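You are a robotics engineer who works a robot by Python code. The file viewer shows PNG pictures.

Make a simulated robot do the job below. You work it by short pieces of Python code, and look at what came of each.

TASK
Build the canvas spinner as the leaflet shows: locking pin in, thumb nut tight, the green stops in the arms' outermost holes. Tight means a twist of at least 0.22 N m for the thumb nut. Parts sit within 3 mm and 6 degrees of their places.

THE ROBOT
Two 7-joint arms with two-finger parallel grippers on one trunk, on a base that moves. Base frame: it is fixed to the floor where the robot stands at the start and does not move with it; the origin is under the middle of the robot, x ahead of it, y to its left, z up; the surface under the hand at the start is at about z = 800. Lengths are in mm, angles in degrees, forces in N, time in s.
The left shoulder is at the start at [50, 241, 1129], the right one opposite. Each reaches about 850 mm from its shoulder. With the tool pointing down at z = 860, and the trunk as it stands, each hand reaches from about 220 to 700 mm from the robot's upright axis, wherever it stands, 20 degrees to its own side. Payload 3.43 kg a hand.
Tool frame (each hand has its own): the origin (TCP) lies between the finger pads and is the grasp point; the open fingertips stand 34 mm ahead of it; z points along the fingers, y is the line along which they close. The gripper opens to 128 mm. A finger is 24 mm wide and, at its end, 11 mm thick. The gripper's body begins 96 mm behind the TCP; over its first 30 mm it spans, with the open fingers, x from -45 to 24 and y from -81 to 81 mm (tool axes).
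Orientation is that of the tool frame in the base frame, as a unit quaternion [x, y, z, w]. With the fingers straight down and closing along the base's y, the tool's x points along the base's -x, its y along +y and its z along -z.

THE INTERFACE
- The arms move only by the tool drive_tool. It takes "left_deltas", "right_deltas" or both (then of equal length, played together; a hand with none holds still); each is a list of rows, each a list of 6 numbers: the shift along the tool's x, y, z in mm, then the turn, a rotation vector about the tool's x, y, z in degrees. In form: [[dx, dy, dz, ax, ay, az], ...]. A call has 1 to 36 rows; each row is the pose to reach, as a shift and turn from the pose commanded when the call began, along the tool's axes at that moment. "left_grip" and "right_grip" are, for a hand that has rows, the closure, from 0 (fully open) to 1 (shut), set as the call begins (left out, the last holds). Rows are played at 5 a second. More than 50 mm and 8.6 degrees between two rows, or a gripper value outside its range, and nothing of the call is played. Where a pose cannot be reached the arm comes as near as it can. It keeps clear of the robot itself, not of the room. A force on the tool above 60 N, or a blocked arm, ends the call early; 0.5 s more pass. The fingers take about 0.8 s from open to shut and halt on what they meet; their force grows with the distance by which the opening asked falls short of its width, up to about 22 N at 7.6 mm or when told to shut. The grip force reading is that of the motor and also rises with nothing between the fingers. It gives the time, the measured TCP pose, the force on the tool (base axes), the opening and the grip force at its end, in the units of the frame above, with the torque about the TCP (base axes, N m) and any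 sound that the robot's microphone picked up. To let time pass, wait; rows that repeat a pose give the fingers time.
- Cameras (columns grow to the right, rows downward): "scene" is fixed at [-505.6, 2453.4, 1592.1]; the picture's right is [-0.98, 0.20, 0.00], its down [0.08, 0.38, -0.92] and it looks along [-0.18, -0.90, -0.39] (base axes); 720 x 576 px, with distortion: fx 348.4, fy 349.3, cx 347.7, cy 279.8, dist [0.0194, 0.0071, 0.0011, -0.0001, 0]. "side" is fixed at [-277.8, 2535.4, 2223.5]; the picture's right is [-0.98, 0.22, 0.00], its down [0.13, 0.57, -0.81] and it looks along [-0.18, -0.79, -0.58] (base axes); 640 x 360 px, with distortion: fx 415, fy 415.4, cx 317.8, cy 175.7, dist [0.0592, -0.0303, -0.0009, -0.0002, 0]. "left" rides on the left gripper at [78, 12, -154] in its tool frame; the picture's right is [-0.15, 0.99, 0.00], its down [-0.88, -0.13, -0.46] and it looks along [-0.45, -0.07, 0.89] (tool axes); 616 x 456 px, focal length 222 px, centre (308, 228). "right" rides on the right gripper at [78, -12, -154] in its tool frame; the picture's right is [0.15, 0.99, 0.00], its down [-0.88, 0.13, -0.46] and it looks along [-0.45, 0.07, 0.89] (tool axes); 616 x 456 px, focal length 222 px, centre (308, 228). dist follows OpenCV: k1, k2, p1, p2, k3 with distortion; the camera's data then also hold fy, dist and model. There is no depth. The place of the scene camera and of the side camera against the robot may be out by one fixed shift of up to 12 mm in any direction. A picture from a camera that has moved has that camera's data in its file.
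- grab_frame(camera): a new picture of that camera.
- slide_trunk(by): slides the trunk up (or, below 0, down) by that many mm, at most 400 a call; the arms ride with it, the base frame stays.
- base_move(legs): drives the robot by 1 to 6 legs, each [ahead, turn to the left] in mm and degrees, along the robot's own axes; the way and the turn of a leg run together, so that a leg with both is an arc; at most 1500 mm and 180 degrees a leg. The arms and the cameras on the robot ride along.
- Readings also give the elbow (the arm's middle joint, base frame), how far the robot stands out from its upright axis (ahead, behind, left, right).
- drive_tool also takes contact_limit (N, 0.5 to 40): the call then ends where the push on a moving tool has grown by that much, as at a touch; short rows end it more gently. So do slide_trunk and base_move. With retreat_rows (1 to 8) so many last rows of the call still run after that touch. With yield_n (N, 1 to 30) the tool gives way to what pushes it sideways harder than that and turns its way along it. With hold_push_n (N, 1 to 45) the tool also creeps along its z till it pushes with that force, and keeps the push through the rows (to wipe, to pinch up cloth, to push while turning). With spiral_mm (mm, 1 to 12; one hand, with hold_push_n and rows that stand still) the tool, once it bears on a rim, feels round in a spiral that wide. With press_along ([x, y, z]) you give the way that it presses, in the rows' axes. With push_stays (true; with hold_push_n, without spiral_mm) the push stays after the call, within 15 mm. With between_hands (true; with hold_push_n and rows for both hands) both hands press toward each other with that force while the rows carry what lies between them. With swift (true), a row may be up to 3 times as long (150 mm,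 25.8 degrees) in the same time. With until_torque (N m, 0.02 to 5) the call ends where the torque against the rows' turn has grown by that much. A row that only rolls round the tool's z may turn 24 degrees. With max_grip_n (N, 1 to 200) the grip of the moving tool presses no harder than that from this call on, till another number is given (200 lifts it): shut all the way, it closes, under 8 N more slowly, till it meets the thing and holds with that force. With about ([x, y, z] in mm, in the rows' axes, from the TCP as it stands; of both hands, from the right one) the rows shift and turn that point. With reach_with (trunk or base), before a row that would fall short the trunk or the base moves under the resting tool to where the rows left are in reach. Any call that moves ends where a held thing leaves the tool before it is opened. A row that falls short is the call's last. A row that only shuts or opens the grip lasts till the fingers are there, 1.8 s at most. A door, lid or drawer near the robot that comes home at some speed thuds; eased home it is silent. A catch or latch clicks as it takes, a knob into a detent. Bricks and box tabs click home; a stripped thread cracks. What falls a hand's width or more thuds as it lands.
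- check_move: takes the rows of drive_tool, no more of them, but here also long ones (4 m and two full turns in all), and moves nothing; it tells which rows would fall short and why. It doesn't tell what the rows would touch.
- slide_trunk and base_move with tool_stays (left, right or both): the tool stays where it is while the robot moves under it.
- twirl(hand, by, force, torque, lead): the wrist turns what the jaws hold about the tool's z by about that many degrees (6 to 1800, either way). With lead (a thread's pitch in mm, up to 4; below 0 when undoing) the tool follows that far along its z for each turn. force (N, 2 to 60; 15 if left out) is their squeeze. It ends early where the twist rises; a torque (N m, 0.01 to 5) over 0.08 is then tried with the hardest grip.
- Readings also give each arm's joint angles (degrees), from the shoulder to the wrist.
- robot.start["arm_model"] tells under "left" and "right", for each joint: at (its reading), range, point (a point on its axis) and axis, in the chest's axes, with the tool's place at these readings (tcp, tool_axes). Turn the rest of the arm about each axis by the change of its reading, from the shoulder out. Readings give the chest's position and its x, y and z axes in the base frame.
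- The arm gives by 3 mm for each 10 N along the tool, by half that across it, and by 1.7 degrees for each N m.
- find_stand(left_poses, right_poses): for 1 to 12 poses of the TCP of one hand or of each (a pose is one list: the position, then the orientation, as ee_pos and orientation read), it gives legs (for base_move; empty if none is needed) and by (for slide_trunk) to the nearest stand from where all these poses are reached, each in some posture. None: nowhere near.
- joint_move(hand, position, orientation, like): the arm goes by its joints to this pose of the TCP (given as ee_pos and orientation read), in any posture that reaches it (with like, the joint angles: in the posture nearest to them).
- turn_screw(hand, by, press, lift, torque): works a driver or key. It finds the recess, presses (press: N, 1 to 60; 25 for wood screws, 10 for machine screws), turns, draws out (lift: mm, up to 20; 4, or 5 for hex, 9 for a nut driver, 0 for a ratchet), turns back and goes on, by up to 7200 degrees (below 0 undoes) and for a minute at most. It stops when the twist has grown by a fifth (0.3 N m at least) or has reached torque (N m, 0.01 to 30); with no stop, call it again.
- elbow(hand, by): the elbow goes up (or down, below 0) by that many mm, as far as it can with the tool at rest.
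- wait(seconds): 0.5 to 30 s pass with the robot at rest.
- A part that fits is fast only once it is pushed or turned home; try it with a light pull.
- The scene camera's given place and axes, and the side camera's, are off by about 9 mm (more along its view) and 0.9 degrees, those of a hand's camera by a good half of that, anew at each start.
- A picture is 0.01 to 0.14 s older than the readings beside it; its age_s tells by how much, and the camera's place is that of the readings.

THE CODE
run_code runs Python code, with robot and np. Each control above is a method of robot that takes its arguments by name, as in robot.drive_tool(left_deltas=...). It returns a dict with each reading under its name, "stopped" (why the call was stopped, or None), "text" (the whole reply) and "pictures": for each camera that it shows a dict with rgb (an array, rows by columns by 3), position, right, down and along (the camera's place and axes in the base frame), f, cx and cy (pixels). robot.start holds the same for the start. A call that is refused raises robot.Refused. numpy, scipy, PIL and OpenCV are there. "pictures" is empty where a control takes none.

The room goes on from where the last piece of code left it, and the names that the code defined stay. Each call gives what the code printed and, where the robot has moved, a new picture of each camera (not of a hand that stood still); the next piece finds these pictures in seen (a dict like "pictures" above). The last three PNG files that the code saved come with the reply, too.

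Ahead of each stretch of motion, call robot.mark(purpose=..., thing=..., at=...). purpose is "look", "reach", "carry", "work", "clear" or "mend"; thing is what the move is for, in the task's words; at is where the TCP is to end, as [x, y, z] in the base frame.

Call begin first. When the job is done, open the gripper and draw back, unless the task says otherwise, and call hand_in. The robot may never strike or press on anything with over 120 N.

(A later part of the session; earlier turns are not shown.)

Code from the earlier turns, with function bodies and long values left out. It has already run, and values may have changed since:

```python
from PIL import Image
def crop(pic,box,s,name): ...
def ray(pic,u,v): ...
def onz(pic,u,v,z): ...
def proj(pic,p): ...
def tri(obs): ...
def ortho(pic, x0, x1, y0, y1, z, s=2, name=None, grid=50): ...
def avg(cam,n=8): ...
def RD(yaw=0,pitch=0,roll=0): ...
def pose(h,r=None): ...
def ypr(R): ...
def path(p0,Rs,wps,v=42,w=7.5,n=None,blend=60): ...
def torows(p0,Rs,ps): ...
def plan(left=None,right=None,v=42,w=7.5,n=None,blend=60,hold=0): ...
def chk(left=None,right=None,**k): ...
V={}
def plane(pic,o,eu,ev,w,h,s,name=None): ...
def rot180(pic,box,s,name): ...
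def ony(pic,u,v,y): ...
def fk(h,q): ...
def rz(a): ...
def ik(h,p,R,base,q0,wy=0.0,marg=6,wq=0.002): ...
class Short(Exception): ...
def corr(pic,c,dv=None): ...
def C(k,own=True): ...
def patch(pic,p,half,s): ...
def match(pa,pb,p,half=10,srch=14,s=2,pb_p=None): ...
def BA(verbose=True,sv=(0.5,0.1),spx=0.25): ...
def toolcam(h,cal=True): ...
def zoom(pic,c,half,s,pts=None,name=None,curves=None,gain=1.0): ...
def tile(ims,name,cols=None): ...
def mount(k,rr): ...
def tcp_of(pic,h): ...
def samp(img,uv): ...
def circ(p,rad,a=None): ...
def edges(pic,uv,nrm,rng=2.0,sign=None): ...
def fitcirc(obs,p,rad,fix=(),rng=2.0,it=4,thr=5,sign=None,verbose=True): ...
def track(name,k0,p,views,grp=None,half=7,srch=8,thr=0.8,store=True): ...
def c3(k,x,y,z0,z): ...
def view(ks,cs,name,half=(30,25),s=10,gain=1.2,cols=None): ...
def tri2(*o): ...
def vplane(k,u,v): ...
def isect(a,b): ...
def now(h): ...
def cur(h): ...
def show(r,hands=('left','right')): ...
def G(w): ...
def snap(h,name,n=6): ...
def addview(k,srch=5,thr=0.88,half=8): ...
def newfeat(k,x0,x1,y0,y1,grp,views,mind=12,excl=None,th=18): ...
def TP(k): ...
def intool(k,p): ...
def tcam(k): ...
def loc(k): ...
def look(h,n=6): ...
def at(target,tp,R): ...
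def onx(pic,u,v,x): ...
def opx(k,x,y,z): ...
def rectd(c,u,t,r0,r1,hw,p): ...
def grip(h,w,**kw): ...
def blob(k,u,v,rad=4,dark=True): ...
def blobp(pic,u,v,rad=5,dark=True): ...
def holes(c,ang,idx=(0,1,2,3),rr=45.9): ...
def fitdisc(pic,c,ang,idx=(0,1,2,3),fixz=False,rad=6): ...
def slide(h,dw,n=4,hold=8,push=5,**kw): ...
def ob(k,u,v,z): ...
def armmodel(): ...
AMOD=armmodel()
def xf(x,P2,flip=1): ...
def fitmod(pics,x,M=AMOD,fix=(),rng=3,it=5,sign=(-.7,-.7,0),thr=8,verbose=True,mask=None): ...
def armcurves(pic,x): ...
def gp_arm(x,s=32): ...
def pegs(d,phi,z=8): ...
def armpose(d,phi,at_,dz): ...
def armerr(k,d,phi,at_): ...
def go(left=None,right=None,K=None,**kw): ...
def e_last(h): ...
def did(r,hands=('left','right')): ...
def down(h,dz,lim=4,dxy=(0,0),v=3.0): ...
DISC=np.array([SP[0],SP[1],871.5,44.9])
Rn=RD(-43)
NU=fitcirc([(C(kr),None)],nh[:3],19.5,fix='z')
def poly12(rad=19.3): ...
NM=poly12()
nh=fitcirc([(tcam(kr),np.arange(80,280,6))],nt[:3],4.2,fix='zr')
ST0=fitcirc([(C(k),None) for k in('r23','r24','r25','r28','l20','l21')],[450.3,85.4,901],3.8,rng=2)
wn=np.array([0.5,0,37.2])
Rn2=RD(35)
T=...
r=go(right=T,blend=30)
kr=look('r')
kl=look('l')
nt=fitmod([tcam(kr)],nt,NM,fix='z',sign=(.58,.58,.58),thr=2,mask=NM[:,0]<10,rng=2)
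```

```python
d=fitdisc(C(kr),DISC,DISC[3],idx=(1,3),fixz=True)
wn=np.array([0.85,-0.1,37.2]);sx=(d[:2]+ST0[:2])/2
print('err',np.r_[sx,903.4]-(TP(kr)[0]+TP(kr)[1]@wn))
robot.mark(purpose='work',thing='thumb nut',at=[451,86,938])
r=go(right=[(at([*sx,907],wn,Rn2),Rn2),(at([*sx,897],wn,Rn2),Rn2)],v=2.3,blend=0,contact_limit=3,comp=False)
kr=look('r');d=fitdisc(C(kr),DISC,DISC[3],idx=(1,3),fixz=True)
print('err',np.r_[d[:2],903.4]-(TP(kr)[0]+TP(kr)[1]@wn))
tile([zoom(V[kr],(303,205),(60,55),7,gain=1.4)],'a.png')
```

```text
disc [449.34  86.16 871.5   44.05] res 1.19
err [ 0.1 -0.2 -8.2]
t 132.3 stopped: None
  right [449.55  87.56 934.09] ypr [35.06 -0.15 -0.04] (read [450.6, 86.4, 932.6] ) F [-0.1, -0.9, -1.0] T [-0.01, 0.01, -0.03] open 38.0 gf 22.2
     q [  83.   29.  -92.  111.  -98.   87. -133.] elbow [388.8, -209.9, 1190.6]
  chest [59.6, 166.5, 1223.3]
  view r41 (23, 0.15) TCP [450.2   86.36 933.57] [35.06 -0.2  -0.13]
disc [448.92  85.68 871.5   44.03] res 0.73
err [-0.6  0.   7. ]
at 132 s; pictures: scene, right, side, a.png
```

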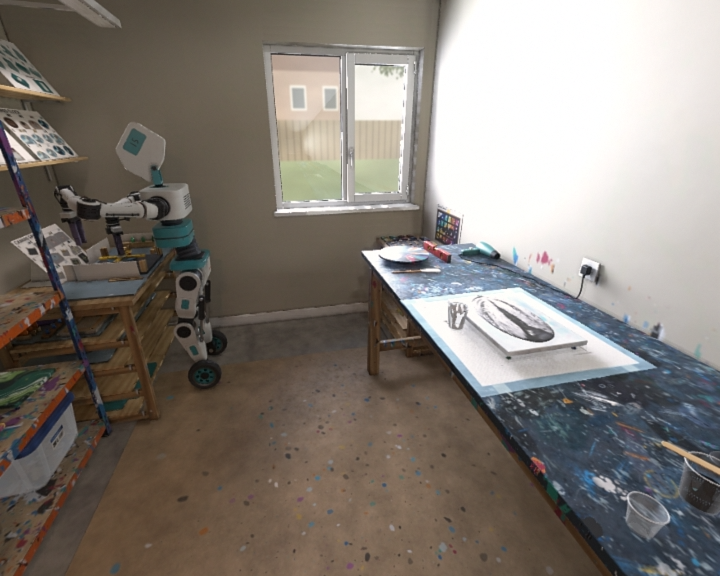

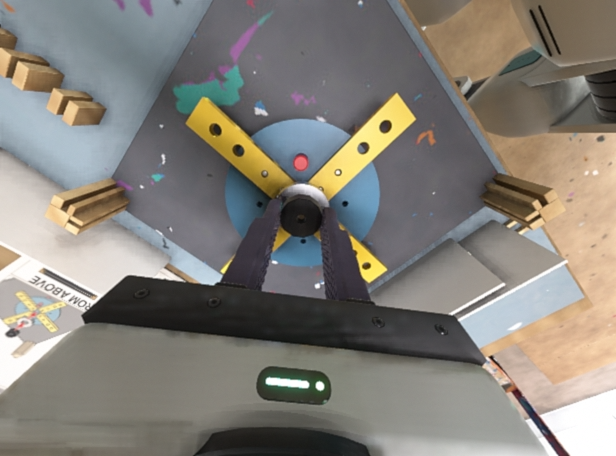

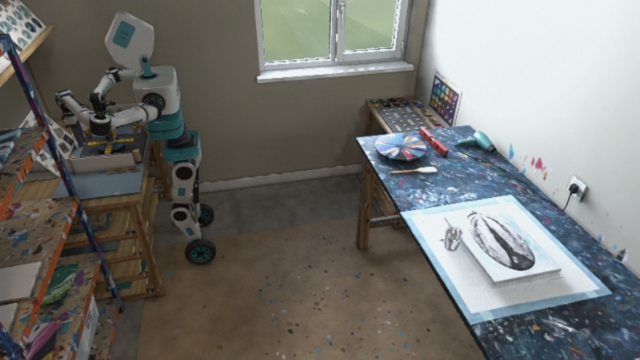

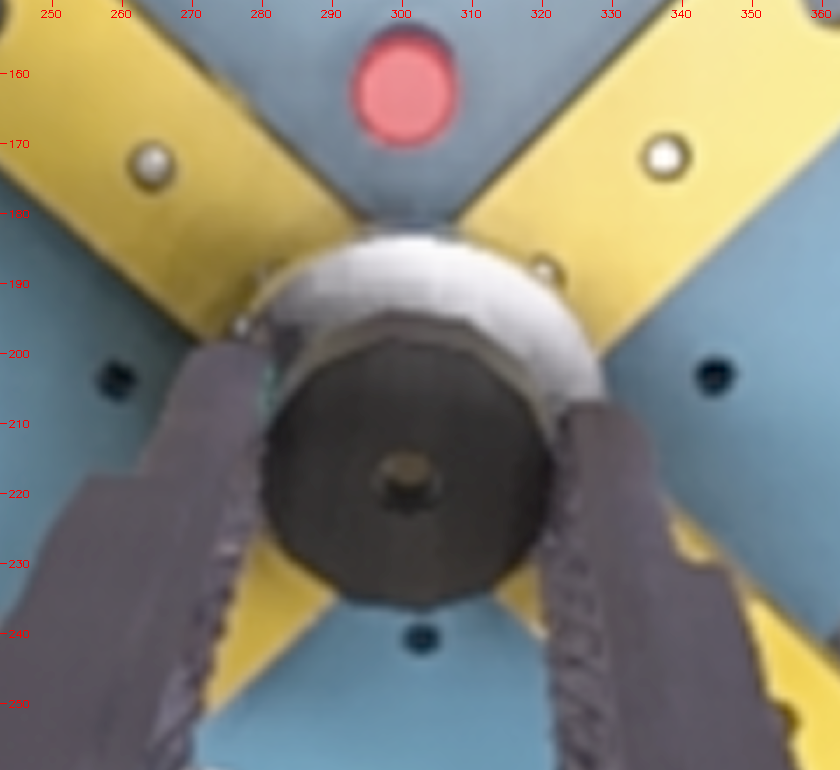

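```python
r=down('right',6.5,3,v=1.5)
kr=look('r')
print('nut underside',(TP(kr)[0]+TP(kr)[1]@wn))
```

```text
t 133.5 stopped: stopped in row 4 (right hand): the force on the tool changed by as much as was asked; the commanded pose now lies on the row's line, as far along as the tool got
  right [449.45  87.58 934.07] ypr [35.07 -0.09 -0.03] (read [450.5, 86.3, 932.6] ) F [0.9, -0.1, -0.3] T [0.02, 0.01, -0.01] open 38.0 gf 21.5
     q [  83.   29.  -92.  111.  -98.   87. -133.] elbow [389.7, -206.2, 1187.0]
   | stopped in row 4 (right hand): the force on the tool changed by as much as was asked; the commanded pose now lies on the row's line, as far along as the tool got
  chest [59.4, 166.6, 1223.3]
  view r42 (24, 0.12) TCP [450.18  86.3  933.57] [35.06 -0.14 -0.11]
nut underside [449.5  85.6 896.4]
at 134 s; pictures: scene, side
```

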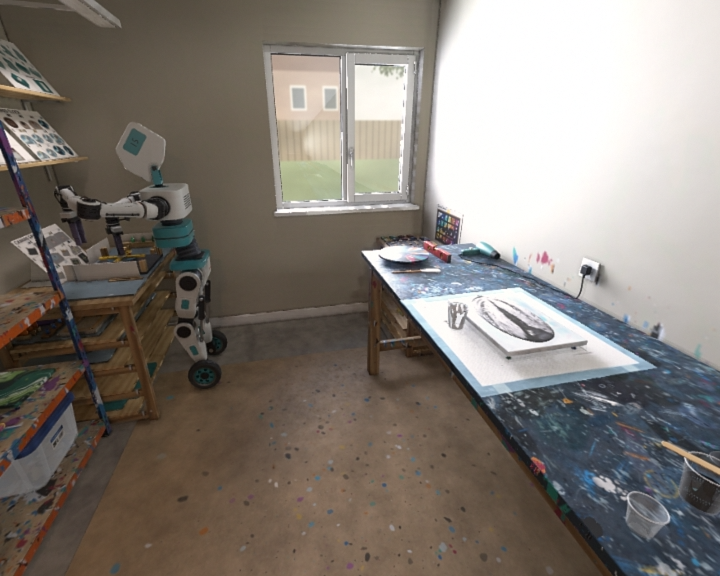

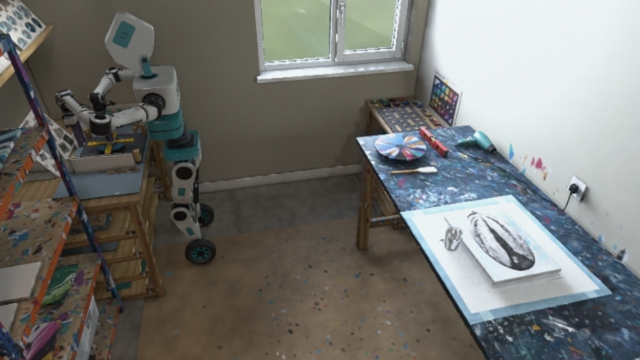

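```python
angs=[8,24]+list(range(44,265,20))+[276,280]
rows=[[0,0,0,0,0,float(a)] for a in angs]
print(robot.check_move(right_deltas=rows)['text'])
r=did(robot.drive_tool(right_deltas=rows,hold_push_n=4,until_torque=0.2,about=[0.7,0,0]),['right'])
kr=look('r')
print('nut underside',(TP(kr)[0]+TP(kr)[1]@wn))
nt2=fitmod([tcam(kr)],nt,NM,sign=(.58,.58,.58),thr=2,mask=NM[:,0]<10,rng=2)
tile([zoom(V[kr],(303,205),(60,55),7,gain=1.4)],'a.png')
```

```text
every row is in reach
t 137.1 stopped: None
  right [447.53  85.49 932.06] ypr [114.86  -0.04   0.03] (read [450.0, 86.0, 933.0] ) F [0.3, -0.6, 5.5] T [-0.04, 0.04, 0.05] open 38.0 gf 21.8
     q [  66.   27.  -73.  111. -109.  102.  144.] elbow [376.9, -199.4, 1114.2]
  chest [59.1, 166.6, 1223.4]
  view r43 (19, 0.14) TCP [448.85  86.03 932.43] [114.99  -0.08  -0.15]
nut underside [449.4  85.3 895.2]
model [ 0.22  0.1  24.65  0.33] n 41 med 0.11
at 137 s; pictures: scene, right, side, a.png
```

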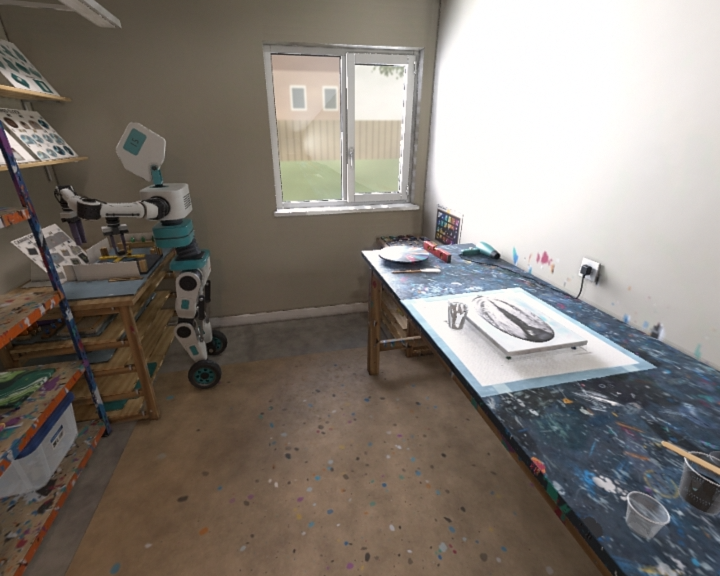

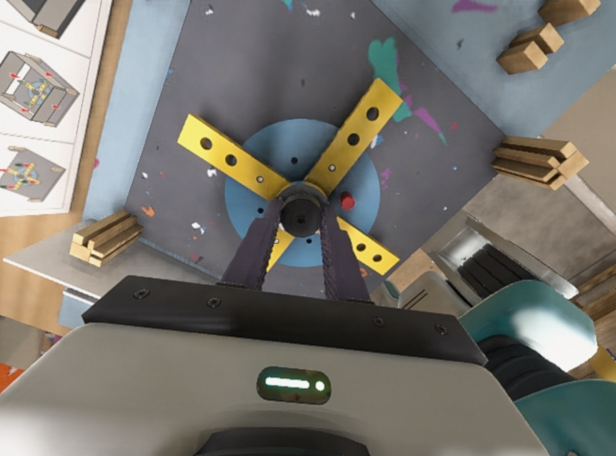

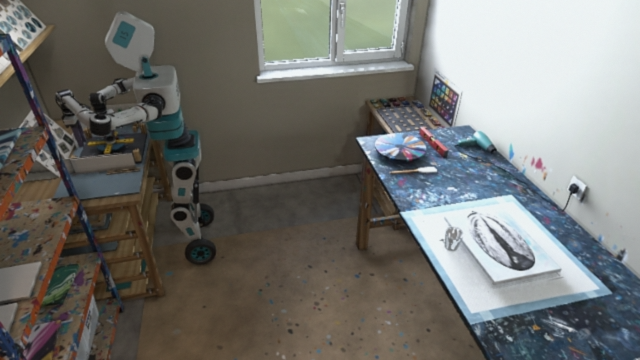

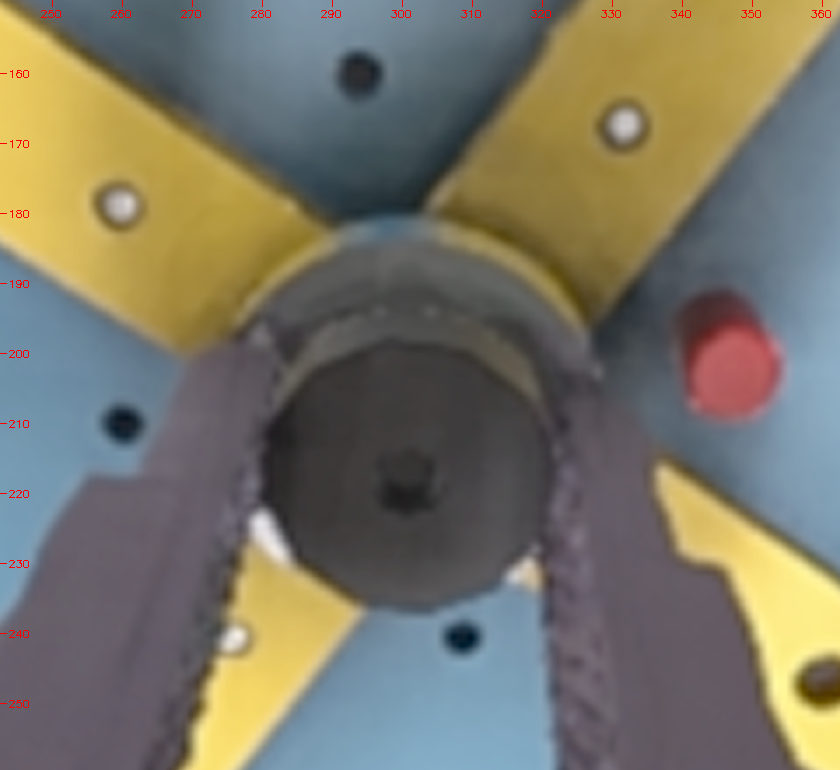

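```python
r=did(robot.twirl(hand='right',by=1500,force=15,torque=0.3,lead=1.25),['right'])
kr=look('r');kl=look('l')
nt2=fitmod([tcam(kr)],[0.3,0,24,0],NM,sign=(.58,.58,.58),thr=2,mask=NM[:,0]<10,rng=2.5)
tile([zoom(V[kr],(303,205),(60,55),7,gain=1.4),zoom(V[kl],(100,180),(50,50),7,gain=1.3)],'a.png')
```

```text
t 196.8 stopped: None
  right [449.74  84.93 929.18] ypr [104.47   0.35   0.02] (read [450.2, 85.5, 928.3] ) F [-0.1, 0.0, 0.2] T [-0.02, 0.01, -0.03] open 58.0 gf 0.0
     q [  61.   26.  -68.  111. -112.  105.  152.] elbow [366.2, -195.8, 1093.2]
   | fingers rolled: 910.0
   | strokes: 6
  chest [59.4, 166.6, 1223.6]
  view r44 (16, 0.12) TCP [449.83  84.96 928.61] [104.52   0.25   0.05]
  view l30 (14, 0.13) TCP [ 491.21  409.44 1092.07] [-0.11  0.2   0.16]
model [-0.38  0.02 24.6  -0.82] n 41 med 0.11
at 197 s; pictures: scene, right, side, a.png
```

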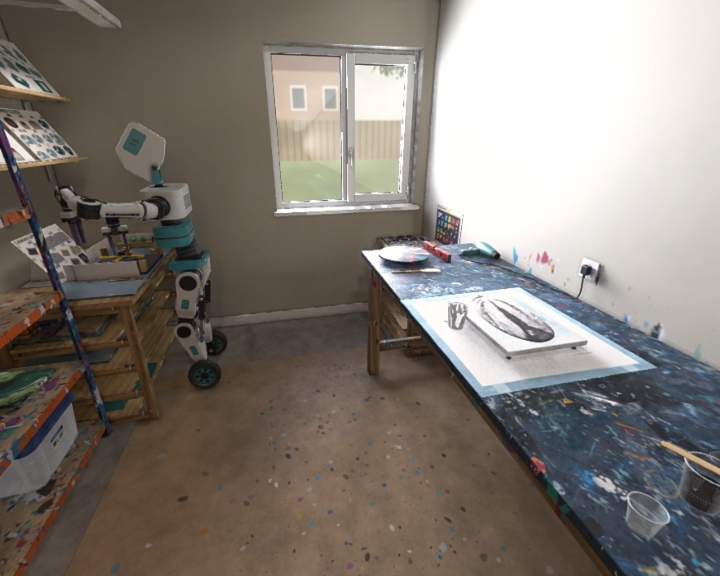

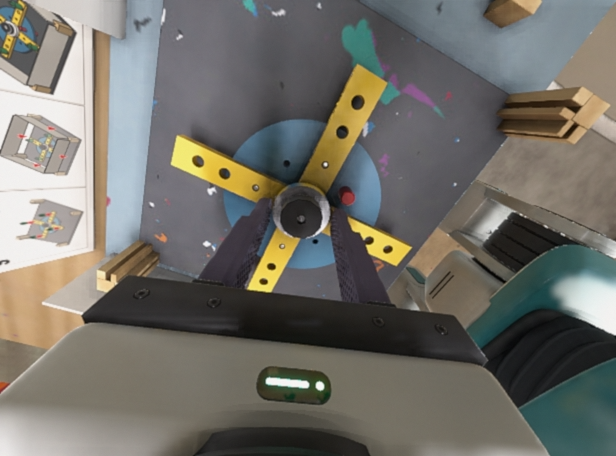

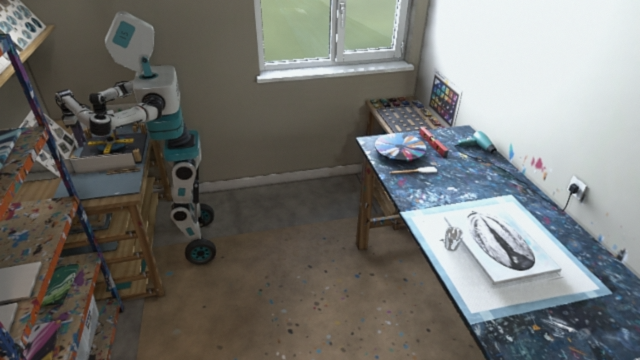

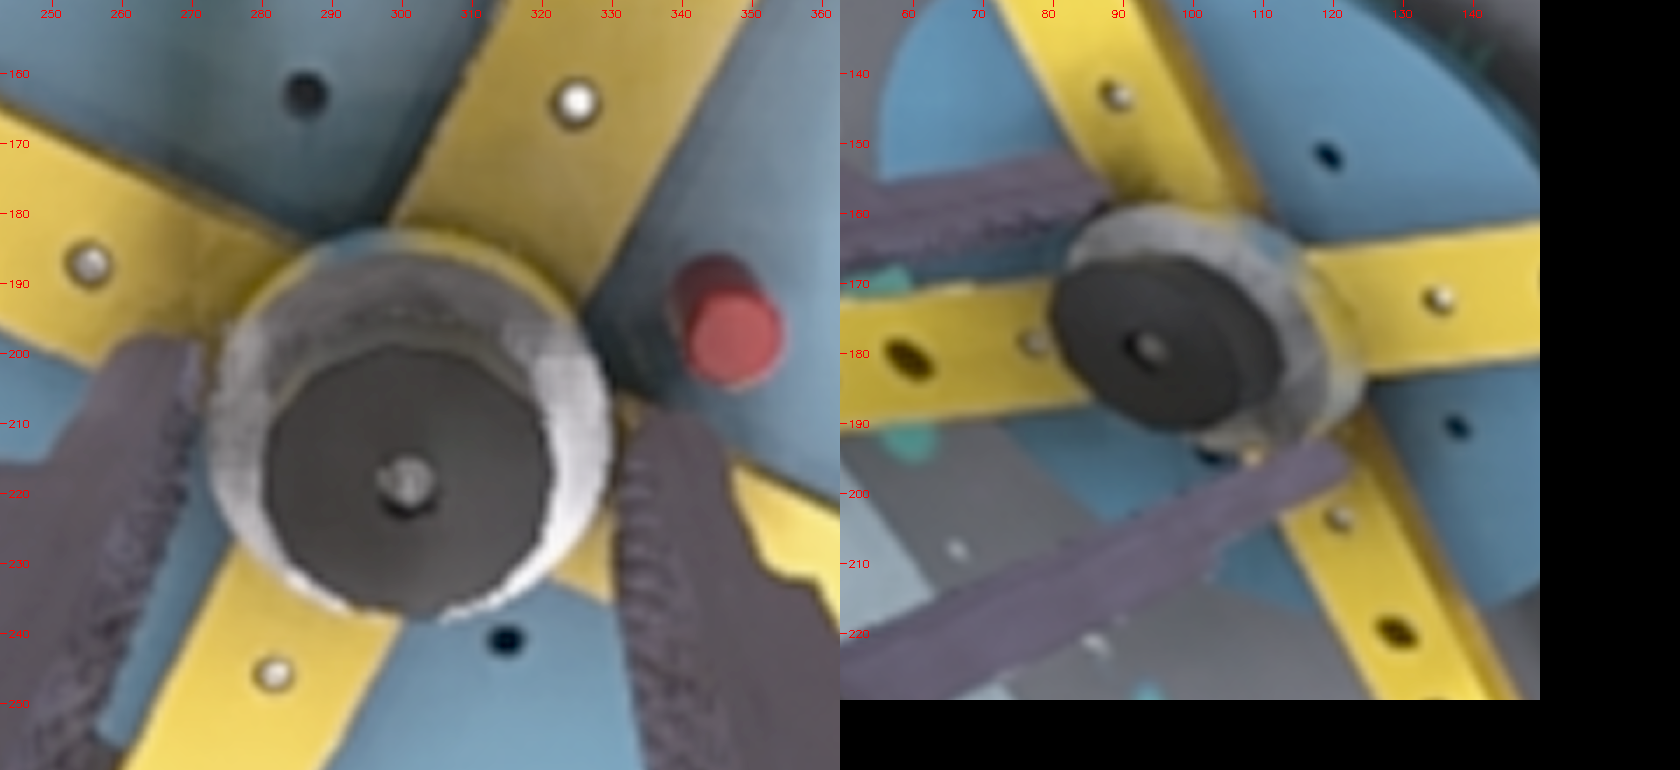

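```python
print([l for l in r['text'].split('\n') if not l.startswith(('left','right_'))])
robot.mark(purpose='work',thing='thumb nut',at=[450.2,85.4,928.5])
p,R=cur('right');cn=p+R@np.array([nt2[0]*0.5,nt2[1]*0.5,0])
rows=[[0,0,0,0,0,-float(a)] for a in [10,30,52,74,96,118,140,160,175,180.5]]
r=did(robot.drive_tool(right_deltas=rows,right_grip=G(48)),['right'])
r=grip('right',0)
rows=[[0,0,0.0035*a,0,0,float(a)] for a in np.arange(5,181,5)]
r=did(robot.drive_tool(right_deltas=rows,until_torque=0.3),['right'])
kr=look('r')
```

```text
['time: 196.8', 'trunk travel left (down, up): [-395.0, 6.0]', 'robot x, y, heading: [57.4, 167.3, 0.5]', 'stands out: [479.0, 280.0, 536.0, 428.0]', 'chest position: [59.4, 166.6, 1223.6]', 'chest axes: [[1.0, 0.0053, 0.0], [-0.0053, 1.0, 0.0], [0.0, 0.0, 1.0]]', 'fingers rolled: 910.0', 'strokes: 6']
t 199.2 stopped: None
  right [449.05  84.41 929.52] ypr [-75.02   0.06  -0.27] (read [449.6, 83.4, 928.2] ) F [0.5, -0.3, 0.1] T [0.01, -0.03, 0.02] open 48.0 gf 0.0
     q [  76.   30.  -85.  111. -102.   92.  -24.] elbow [384.1, -208.6, 1156.3]
  chest [59.6, 166.6, 1221.4]
t 200.3 stopped: None
  right [449.43  84.62 929.71] ypr [-74.96   0.05  -0.31] (read [450.0, 83.6, 928.4] ) F [-0.1, -0.7, 2.2] T [-0.03, 0.03, 0.01] open 37.8 gf 21.8
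     q [  76.   29.  -85.  111. -102.   92.  -24.] elbow [384.1, -208.6, 1156.3]
  chest [59.5, 166.7, 1221.4]
t 207.9 stopped: None
  right [450.14  85.52 927.44] ypr [104.83   0.35  -0.23] (read [449.8, 83.9, 927.9] ) F [0.7, 2.6, 3.0] T [0.01, -0.19, 0.06] open 37.8 gf 21.9
     q [  64.   28.  -72.  111. -110.  102.  153.] elbow [369.5, -202.4, 1105.1]
  chest [59.6, 166.9, 1221.4]
  view r45 (18, 0.12) TCP [449.74  85.25 928.1 ] [104.97   0.26  -0.27]
at 208 s; pictures: scene, right, side
```

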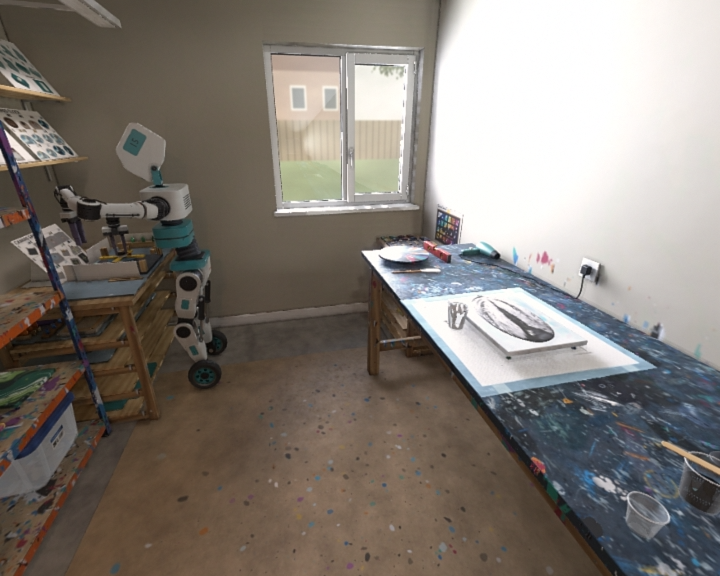

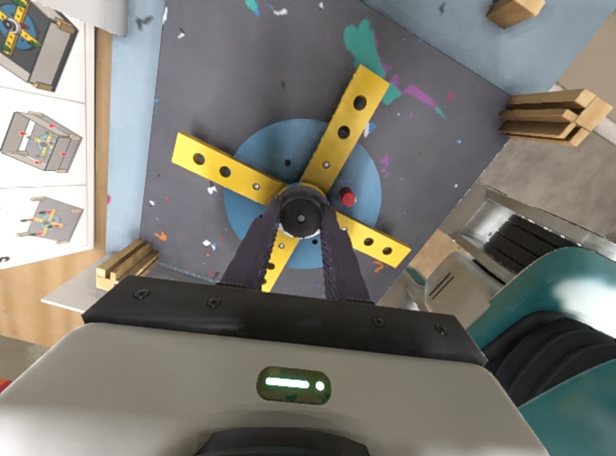

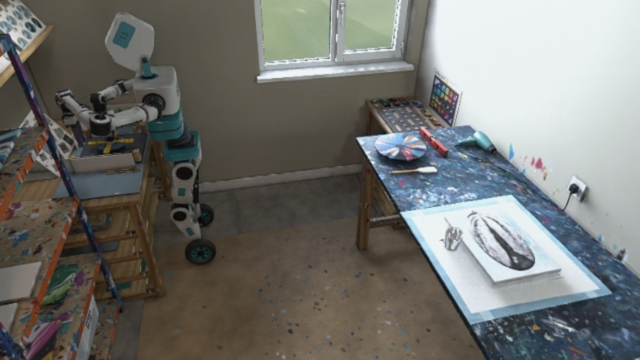

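```python
r=did(robot.twirl(hand='right',by=720,force=15,torque=0.3,lead=1.25),['right'])
kr=look('r');kl=look('l')
nt2=fitmod([tcam(kr)],[0.3,0,24,0],NM,sign=(.58,.58,.58),thr=2,mask=NM[:,0]<10,rng=2.5)
tile([zoom(V[kr],(303,205),(60,55),7,gain=1.4),zoom(V[kl],(100,180),(50,50),7,gain=1.3)],'a.png')
```

```text
t 237.1 stopped: the twist at the wrist rose to the torque asked for
  right [449.52  85.06 928.05] ypr [-116.42   -0.1    -0.03] (read [451.1, 85.0, 926.9] ) F [-0.6, 0.2, -0.7] T [0.01, 0.0, -0.01] open 58.5 gf 0.1
     q [  73.   29.  -82.  111. -104.   95.   17.] elbow [380.7, -207.0, 1146.3]
   | fingers rolled: 86.0
   | strokes: 4
   | stopped: the twist at the wrist rose to the torque asked for
  chest [59.6, 166.6, 1221.3]
  view r46 (16, 0.09) TCP [450.33  84.97 927.45] [-116.34   -0.14    0.02]
  view l31 (14, 0.1) TCP [ 491.24  409.47 1092.14] [-0.12  0.2   0.16]
model [-1.05  0.09 24.21 -5.25] n 41 med 0.1
at 237 s; pictures: scene, right, side, a.png
```

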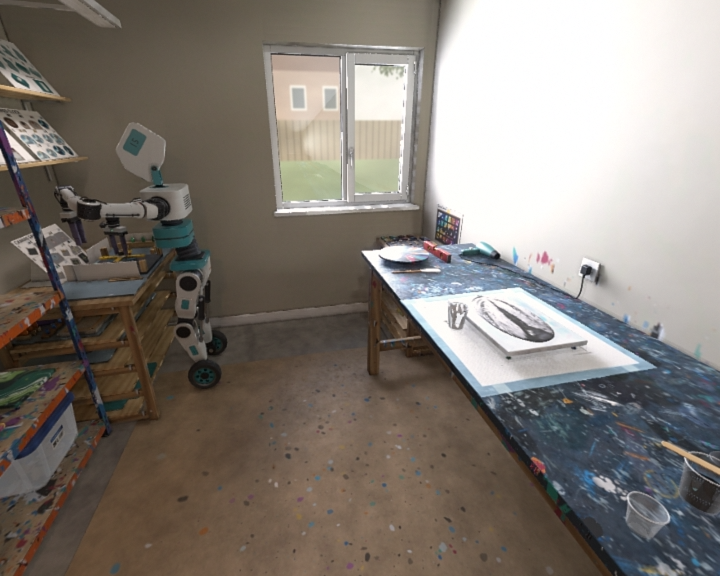

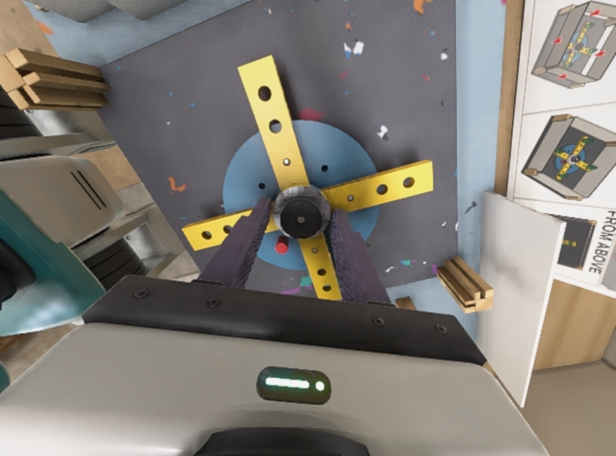

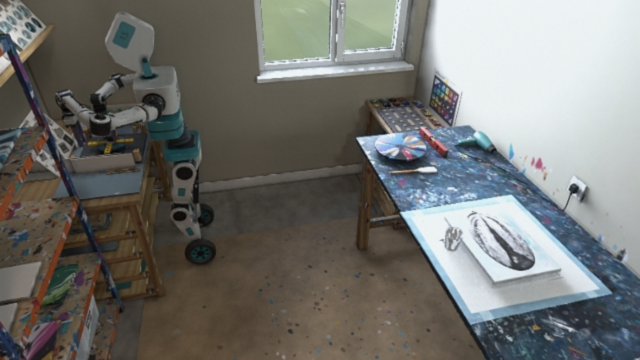

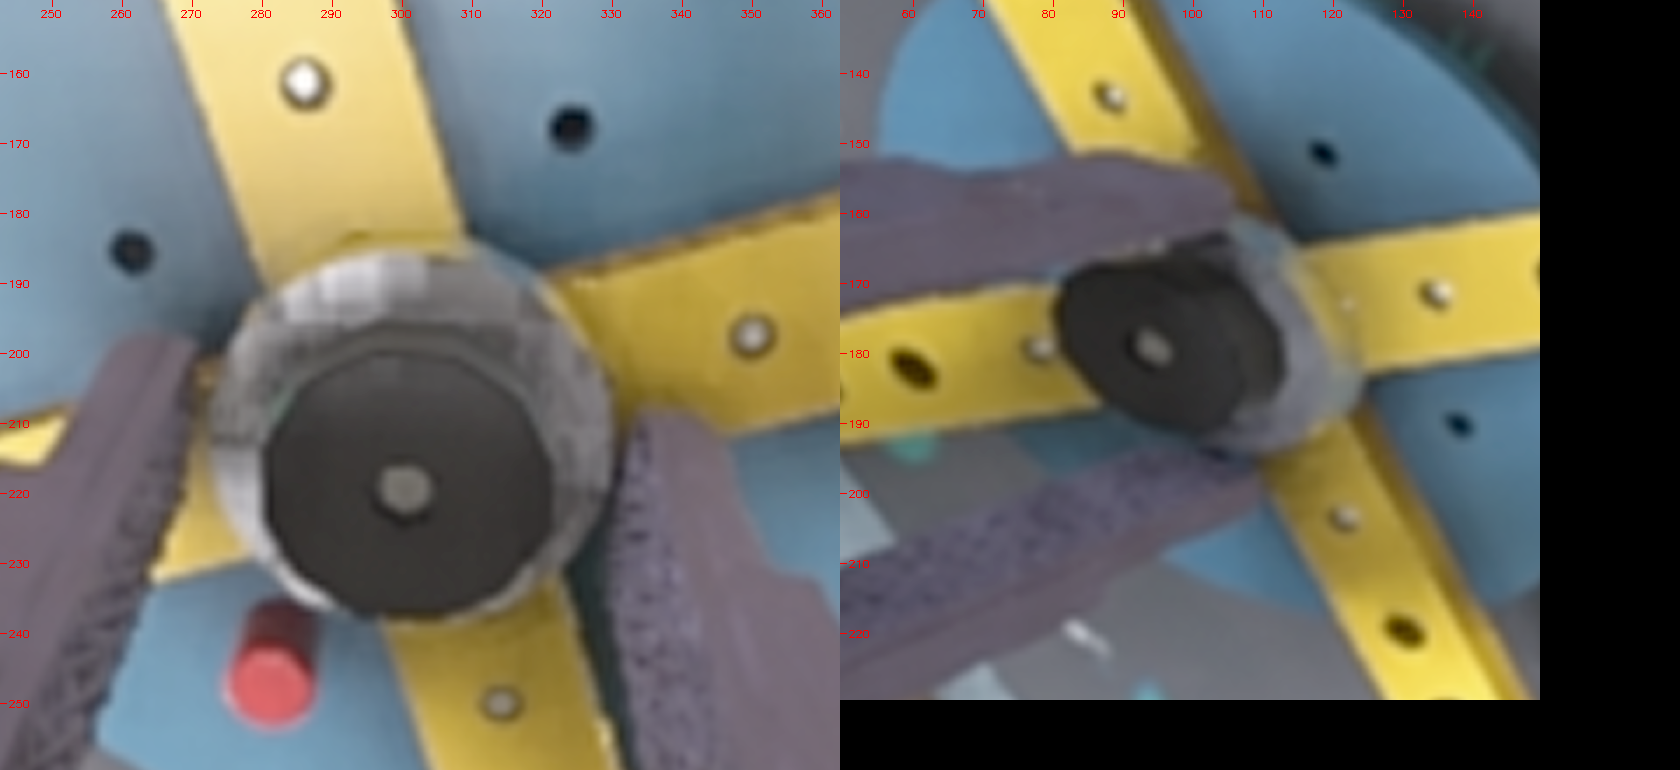

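```python
r=did(robot.drive_tool(right_deltas=[[-0.4,0,0,0,0,-3],[-0.6,0,0,0,0,-5.2]],right_grip=G(46)),['right'])
r=grip('right',0)
t0=np.array(r['right_torque'])
rows=[[0,0,0,0,0,float(a)] for a in np.arange(0.8,16.1,0.8)]
r=did(robot.drive_tool(right_deltas=rows,until_torque=float(np.clip(0.34-t0[2],0.2,0.4))),['right'])
kr=look('r')
```

```text
t 237.8 stopped: None
  right [451.04  84.08 926.68] ypr [-111.24   -0.1     0.05] (read [450.5, 84.2, 928.0] ) F [0.0, -0.2, 0.7] T [-0.03, 0.03, 0.01] open 46.6 gf 0.1
     q [  73.   29.  -82.  111. -104.   94.   12.] elbow [381.7, -205.0, 1146.4]
  chest [59.6, 166.5, 1221.3]
t 239.0 stopped: None
  right [451.14  84.33 926.7 ] ypr [-111.26   -0.08    0.06] (read [450.5, 84.4, 928.0] ) F [-0.1, -0.3, -0.8] T [-0.02, 0.04, 0.02] open 37.9 gf 22.4
     q [  73.   29.  -82.  111. -104.   94.   12.] elbow [381.7, -205.0, 1146.4]
  chest [59.6, 166.6, 1221.3]
t 240.7 stopped: stopped in row 6 (right hand): the torque grew by the amount asked; the commanded pose is now the measured one
  right [450.03  84.49 928.18] ypr [-114.14   -0.09   -0.01] (read [450.7, 84.5, 928.0] ) F [0.8, -0.3, -1.3] T [-0.03, 0.0, 0.17] open 37.9 gf 22.2
     q [  73.   29.  -82.  111. -104.   94.   14.] elbow [383.7, -205.5, 1144.3]
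   | stopped in row 6 (right hand): the torque grew by the amount asked; the commanded pose is now the measured one
  chest [59.6, 166.6, 1221.4]
  view r47 (18, 0.14) TCP [450.26  84.51 927.44] [-114.21   -0.12    0.02]
at 241 s; pictures: scene, right, side
```

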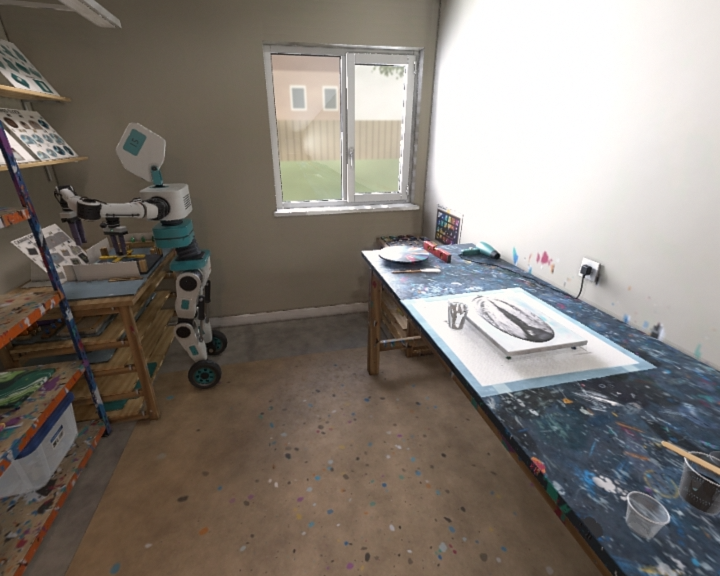

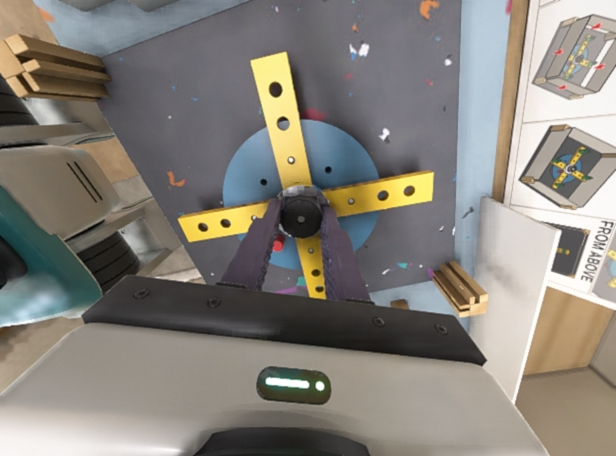

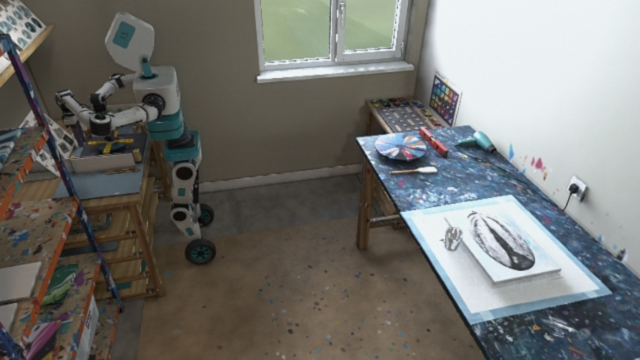

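```python
tile([zoom(V['r14'],(230,203),(25,22),14),zoom(V['r13'],(175,178),(30,22),12),zoom(V['r8'],(150,125),(35,25),10),zoom(V['r9'],(100,140),(50,30),7),zoom(V['r31'],(295,275),(25,25),12),zoom(V['r26'],(483,270),(35,28),10)],'a.png',2)
ARM={}
for ph in(0,90,180,270):
    a=np.radians(ph-0.5)
    ARM[ph]=fitmod([C('r46'),C('r47'),C('l31'),C('r44')][1:3],[450.2+25.7*np.cos(a),85.4+25.7*np.sin(a),881.5,ph-0.5],mask=AMOD[:,0]>30,rng=2.5)
    print(ph,xf(ARM[ph],np.array([[80.,0]])))
```

```text
model [477.65  84.66 879.19  -3.64] n 179 med 0.2
0 [[557.5  79.6 879.2]]
model [450.74 110.47 881.05  88.05] n 147 med 0.33
90 [[453.5 190.4 881. ]]
model [423.97  84.78 881.29 177.81] n 157 med 0.29
180 [[344.   87.8 881.3]]
model [449.26  59.57 881.79 269.49] n 150 med 0.36
270 [[448.5 -20.4 881.8]]
at 241 s; pictures: a.png
```

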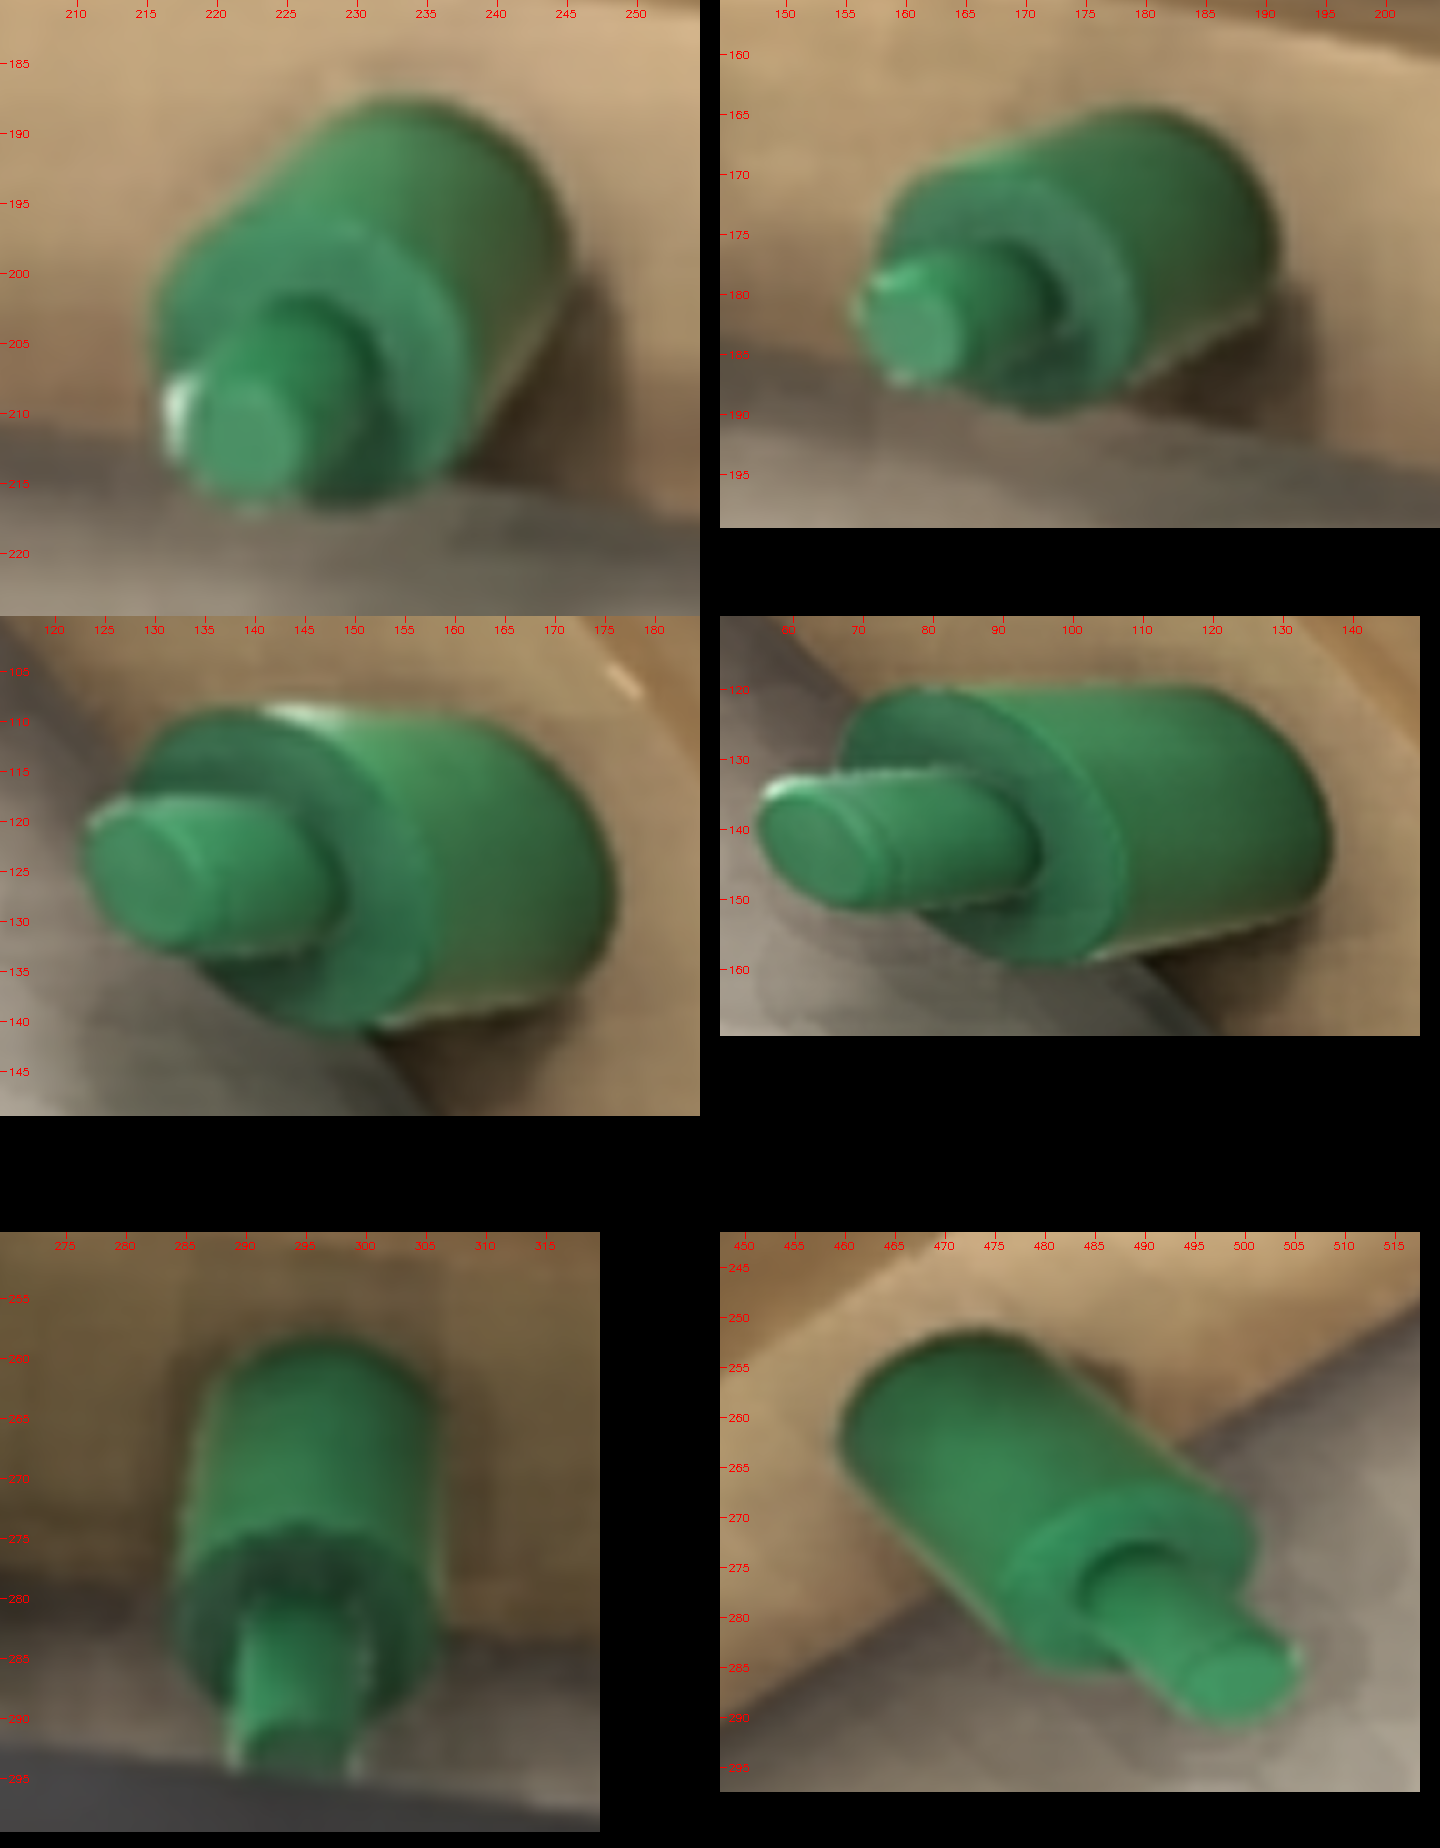

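```python
def zr(k,c,half,s,rot):
    im=Image.fromarray(zoom(V[k],c,half,s));return np.array(im.rotate(rot,expand=False))
tile([zr('l2',(415,88),(16,16),22,180),zr('l23',(42,265),(22,22),16,180),zr('l14',(568,263),(20,20),17,140),zr('r46',(572,160),(44,44),8,100)],'a.png',2)
for k in('r13','r14','r8','r9'): pass
s3=[]
for (x0) in(527,456,385,314):
    pass
kn=fitcirc([(C('r14'),None),(C('r13'),None)],onz(C('r14'),222.2,211.8,897),4,rng=1.5)
print(tri2(('r13',161,183),('r8',128.5,125.5),('r9',63,142.5)))
print(tri2(('r14',222.2,211.8),('r26',499.5,286.3)))
print('body top',tri2(('r13',168.5,180.3),('r8',142.5,125),('r9',87,139.5)))
```

```text
circle [ 528.05 -351.71  889.21    4.34] n 111 med 0.29
(array([ 459.6, -349.4,  893.1]), [0.3, 0.5, 0.6])
(array([ 529.9, -350.4,  891.8]), [0.0, 0.0])
body top (array([ 458.8, -350.5,  877.9]), [0.7, 1.0, 0.5])
at 241 s; pictures: a.png
```

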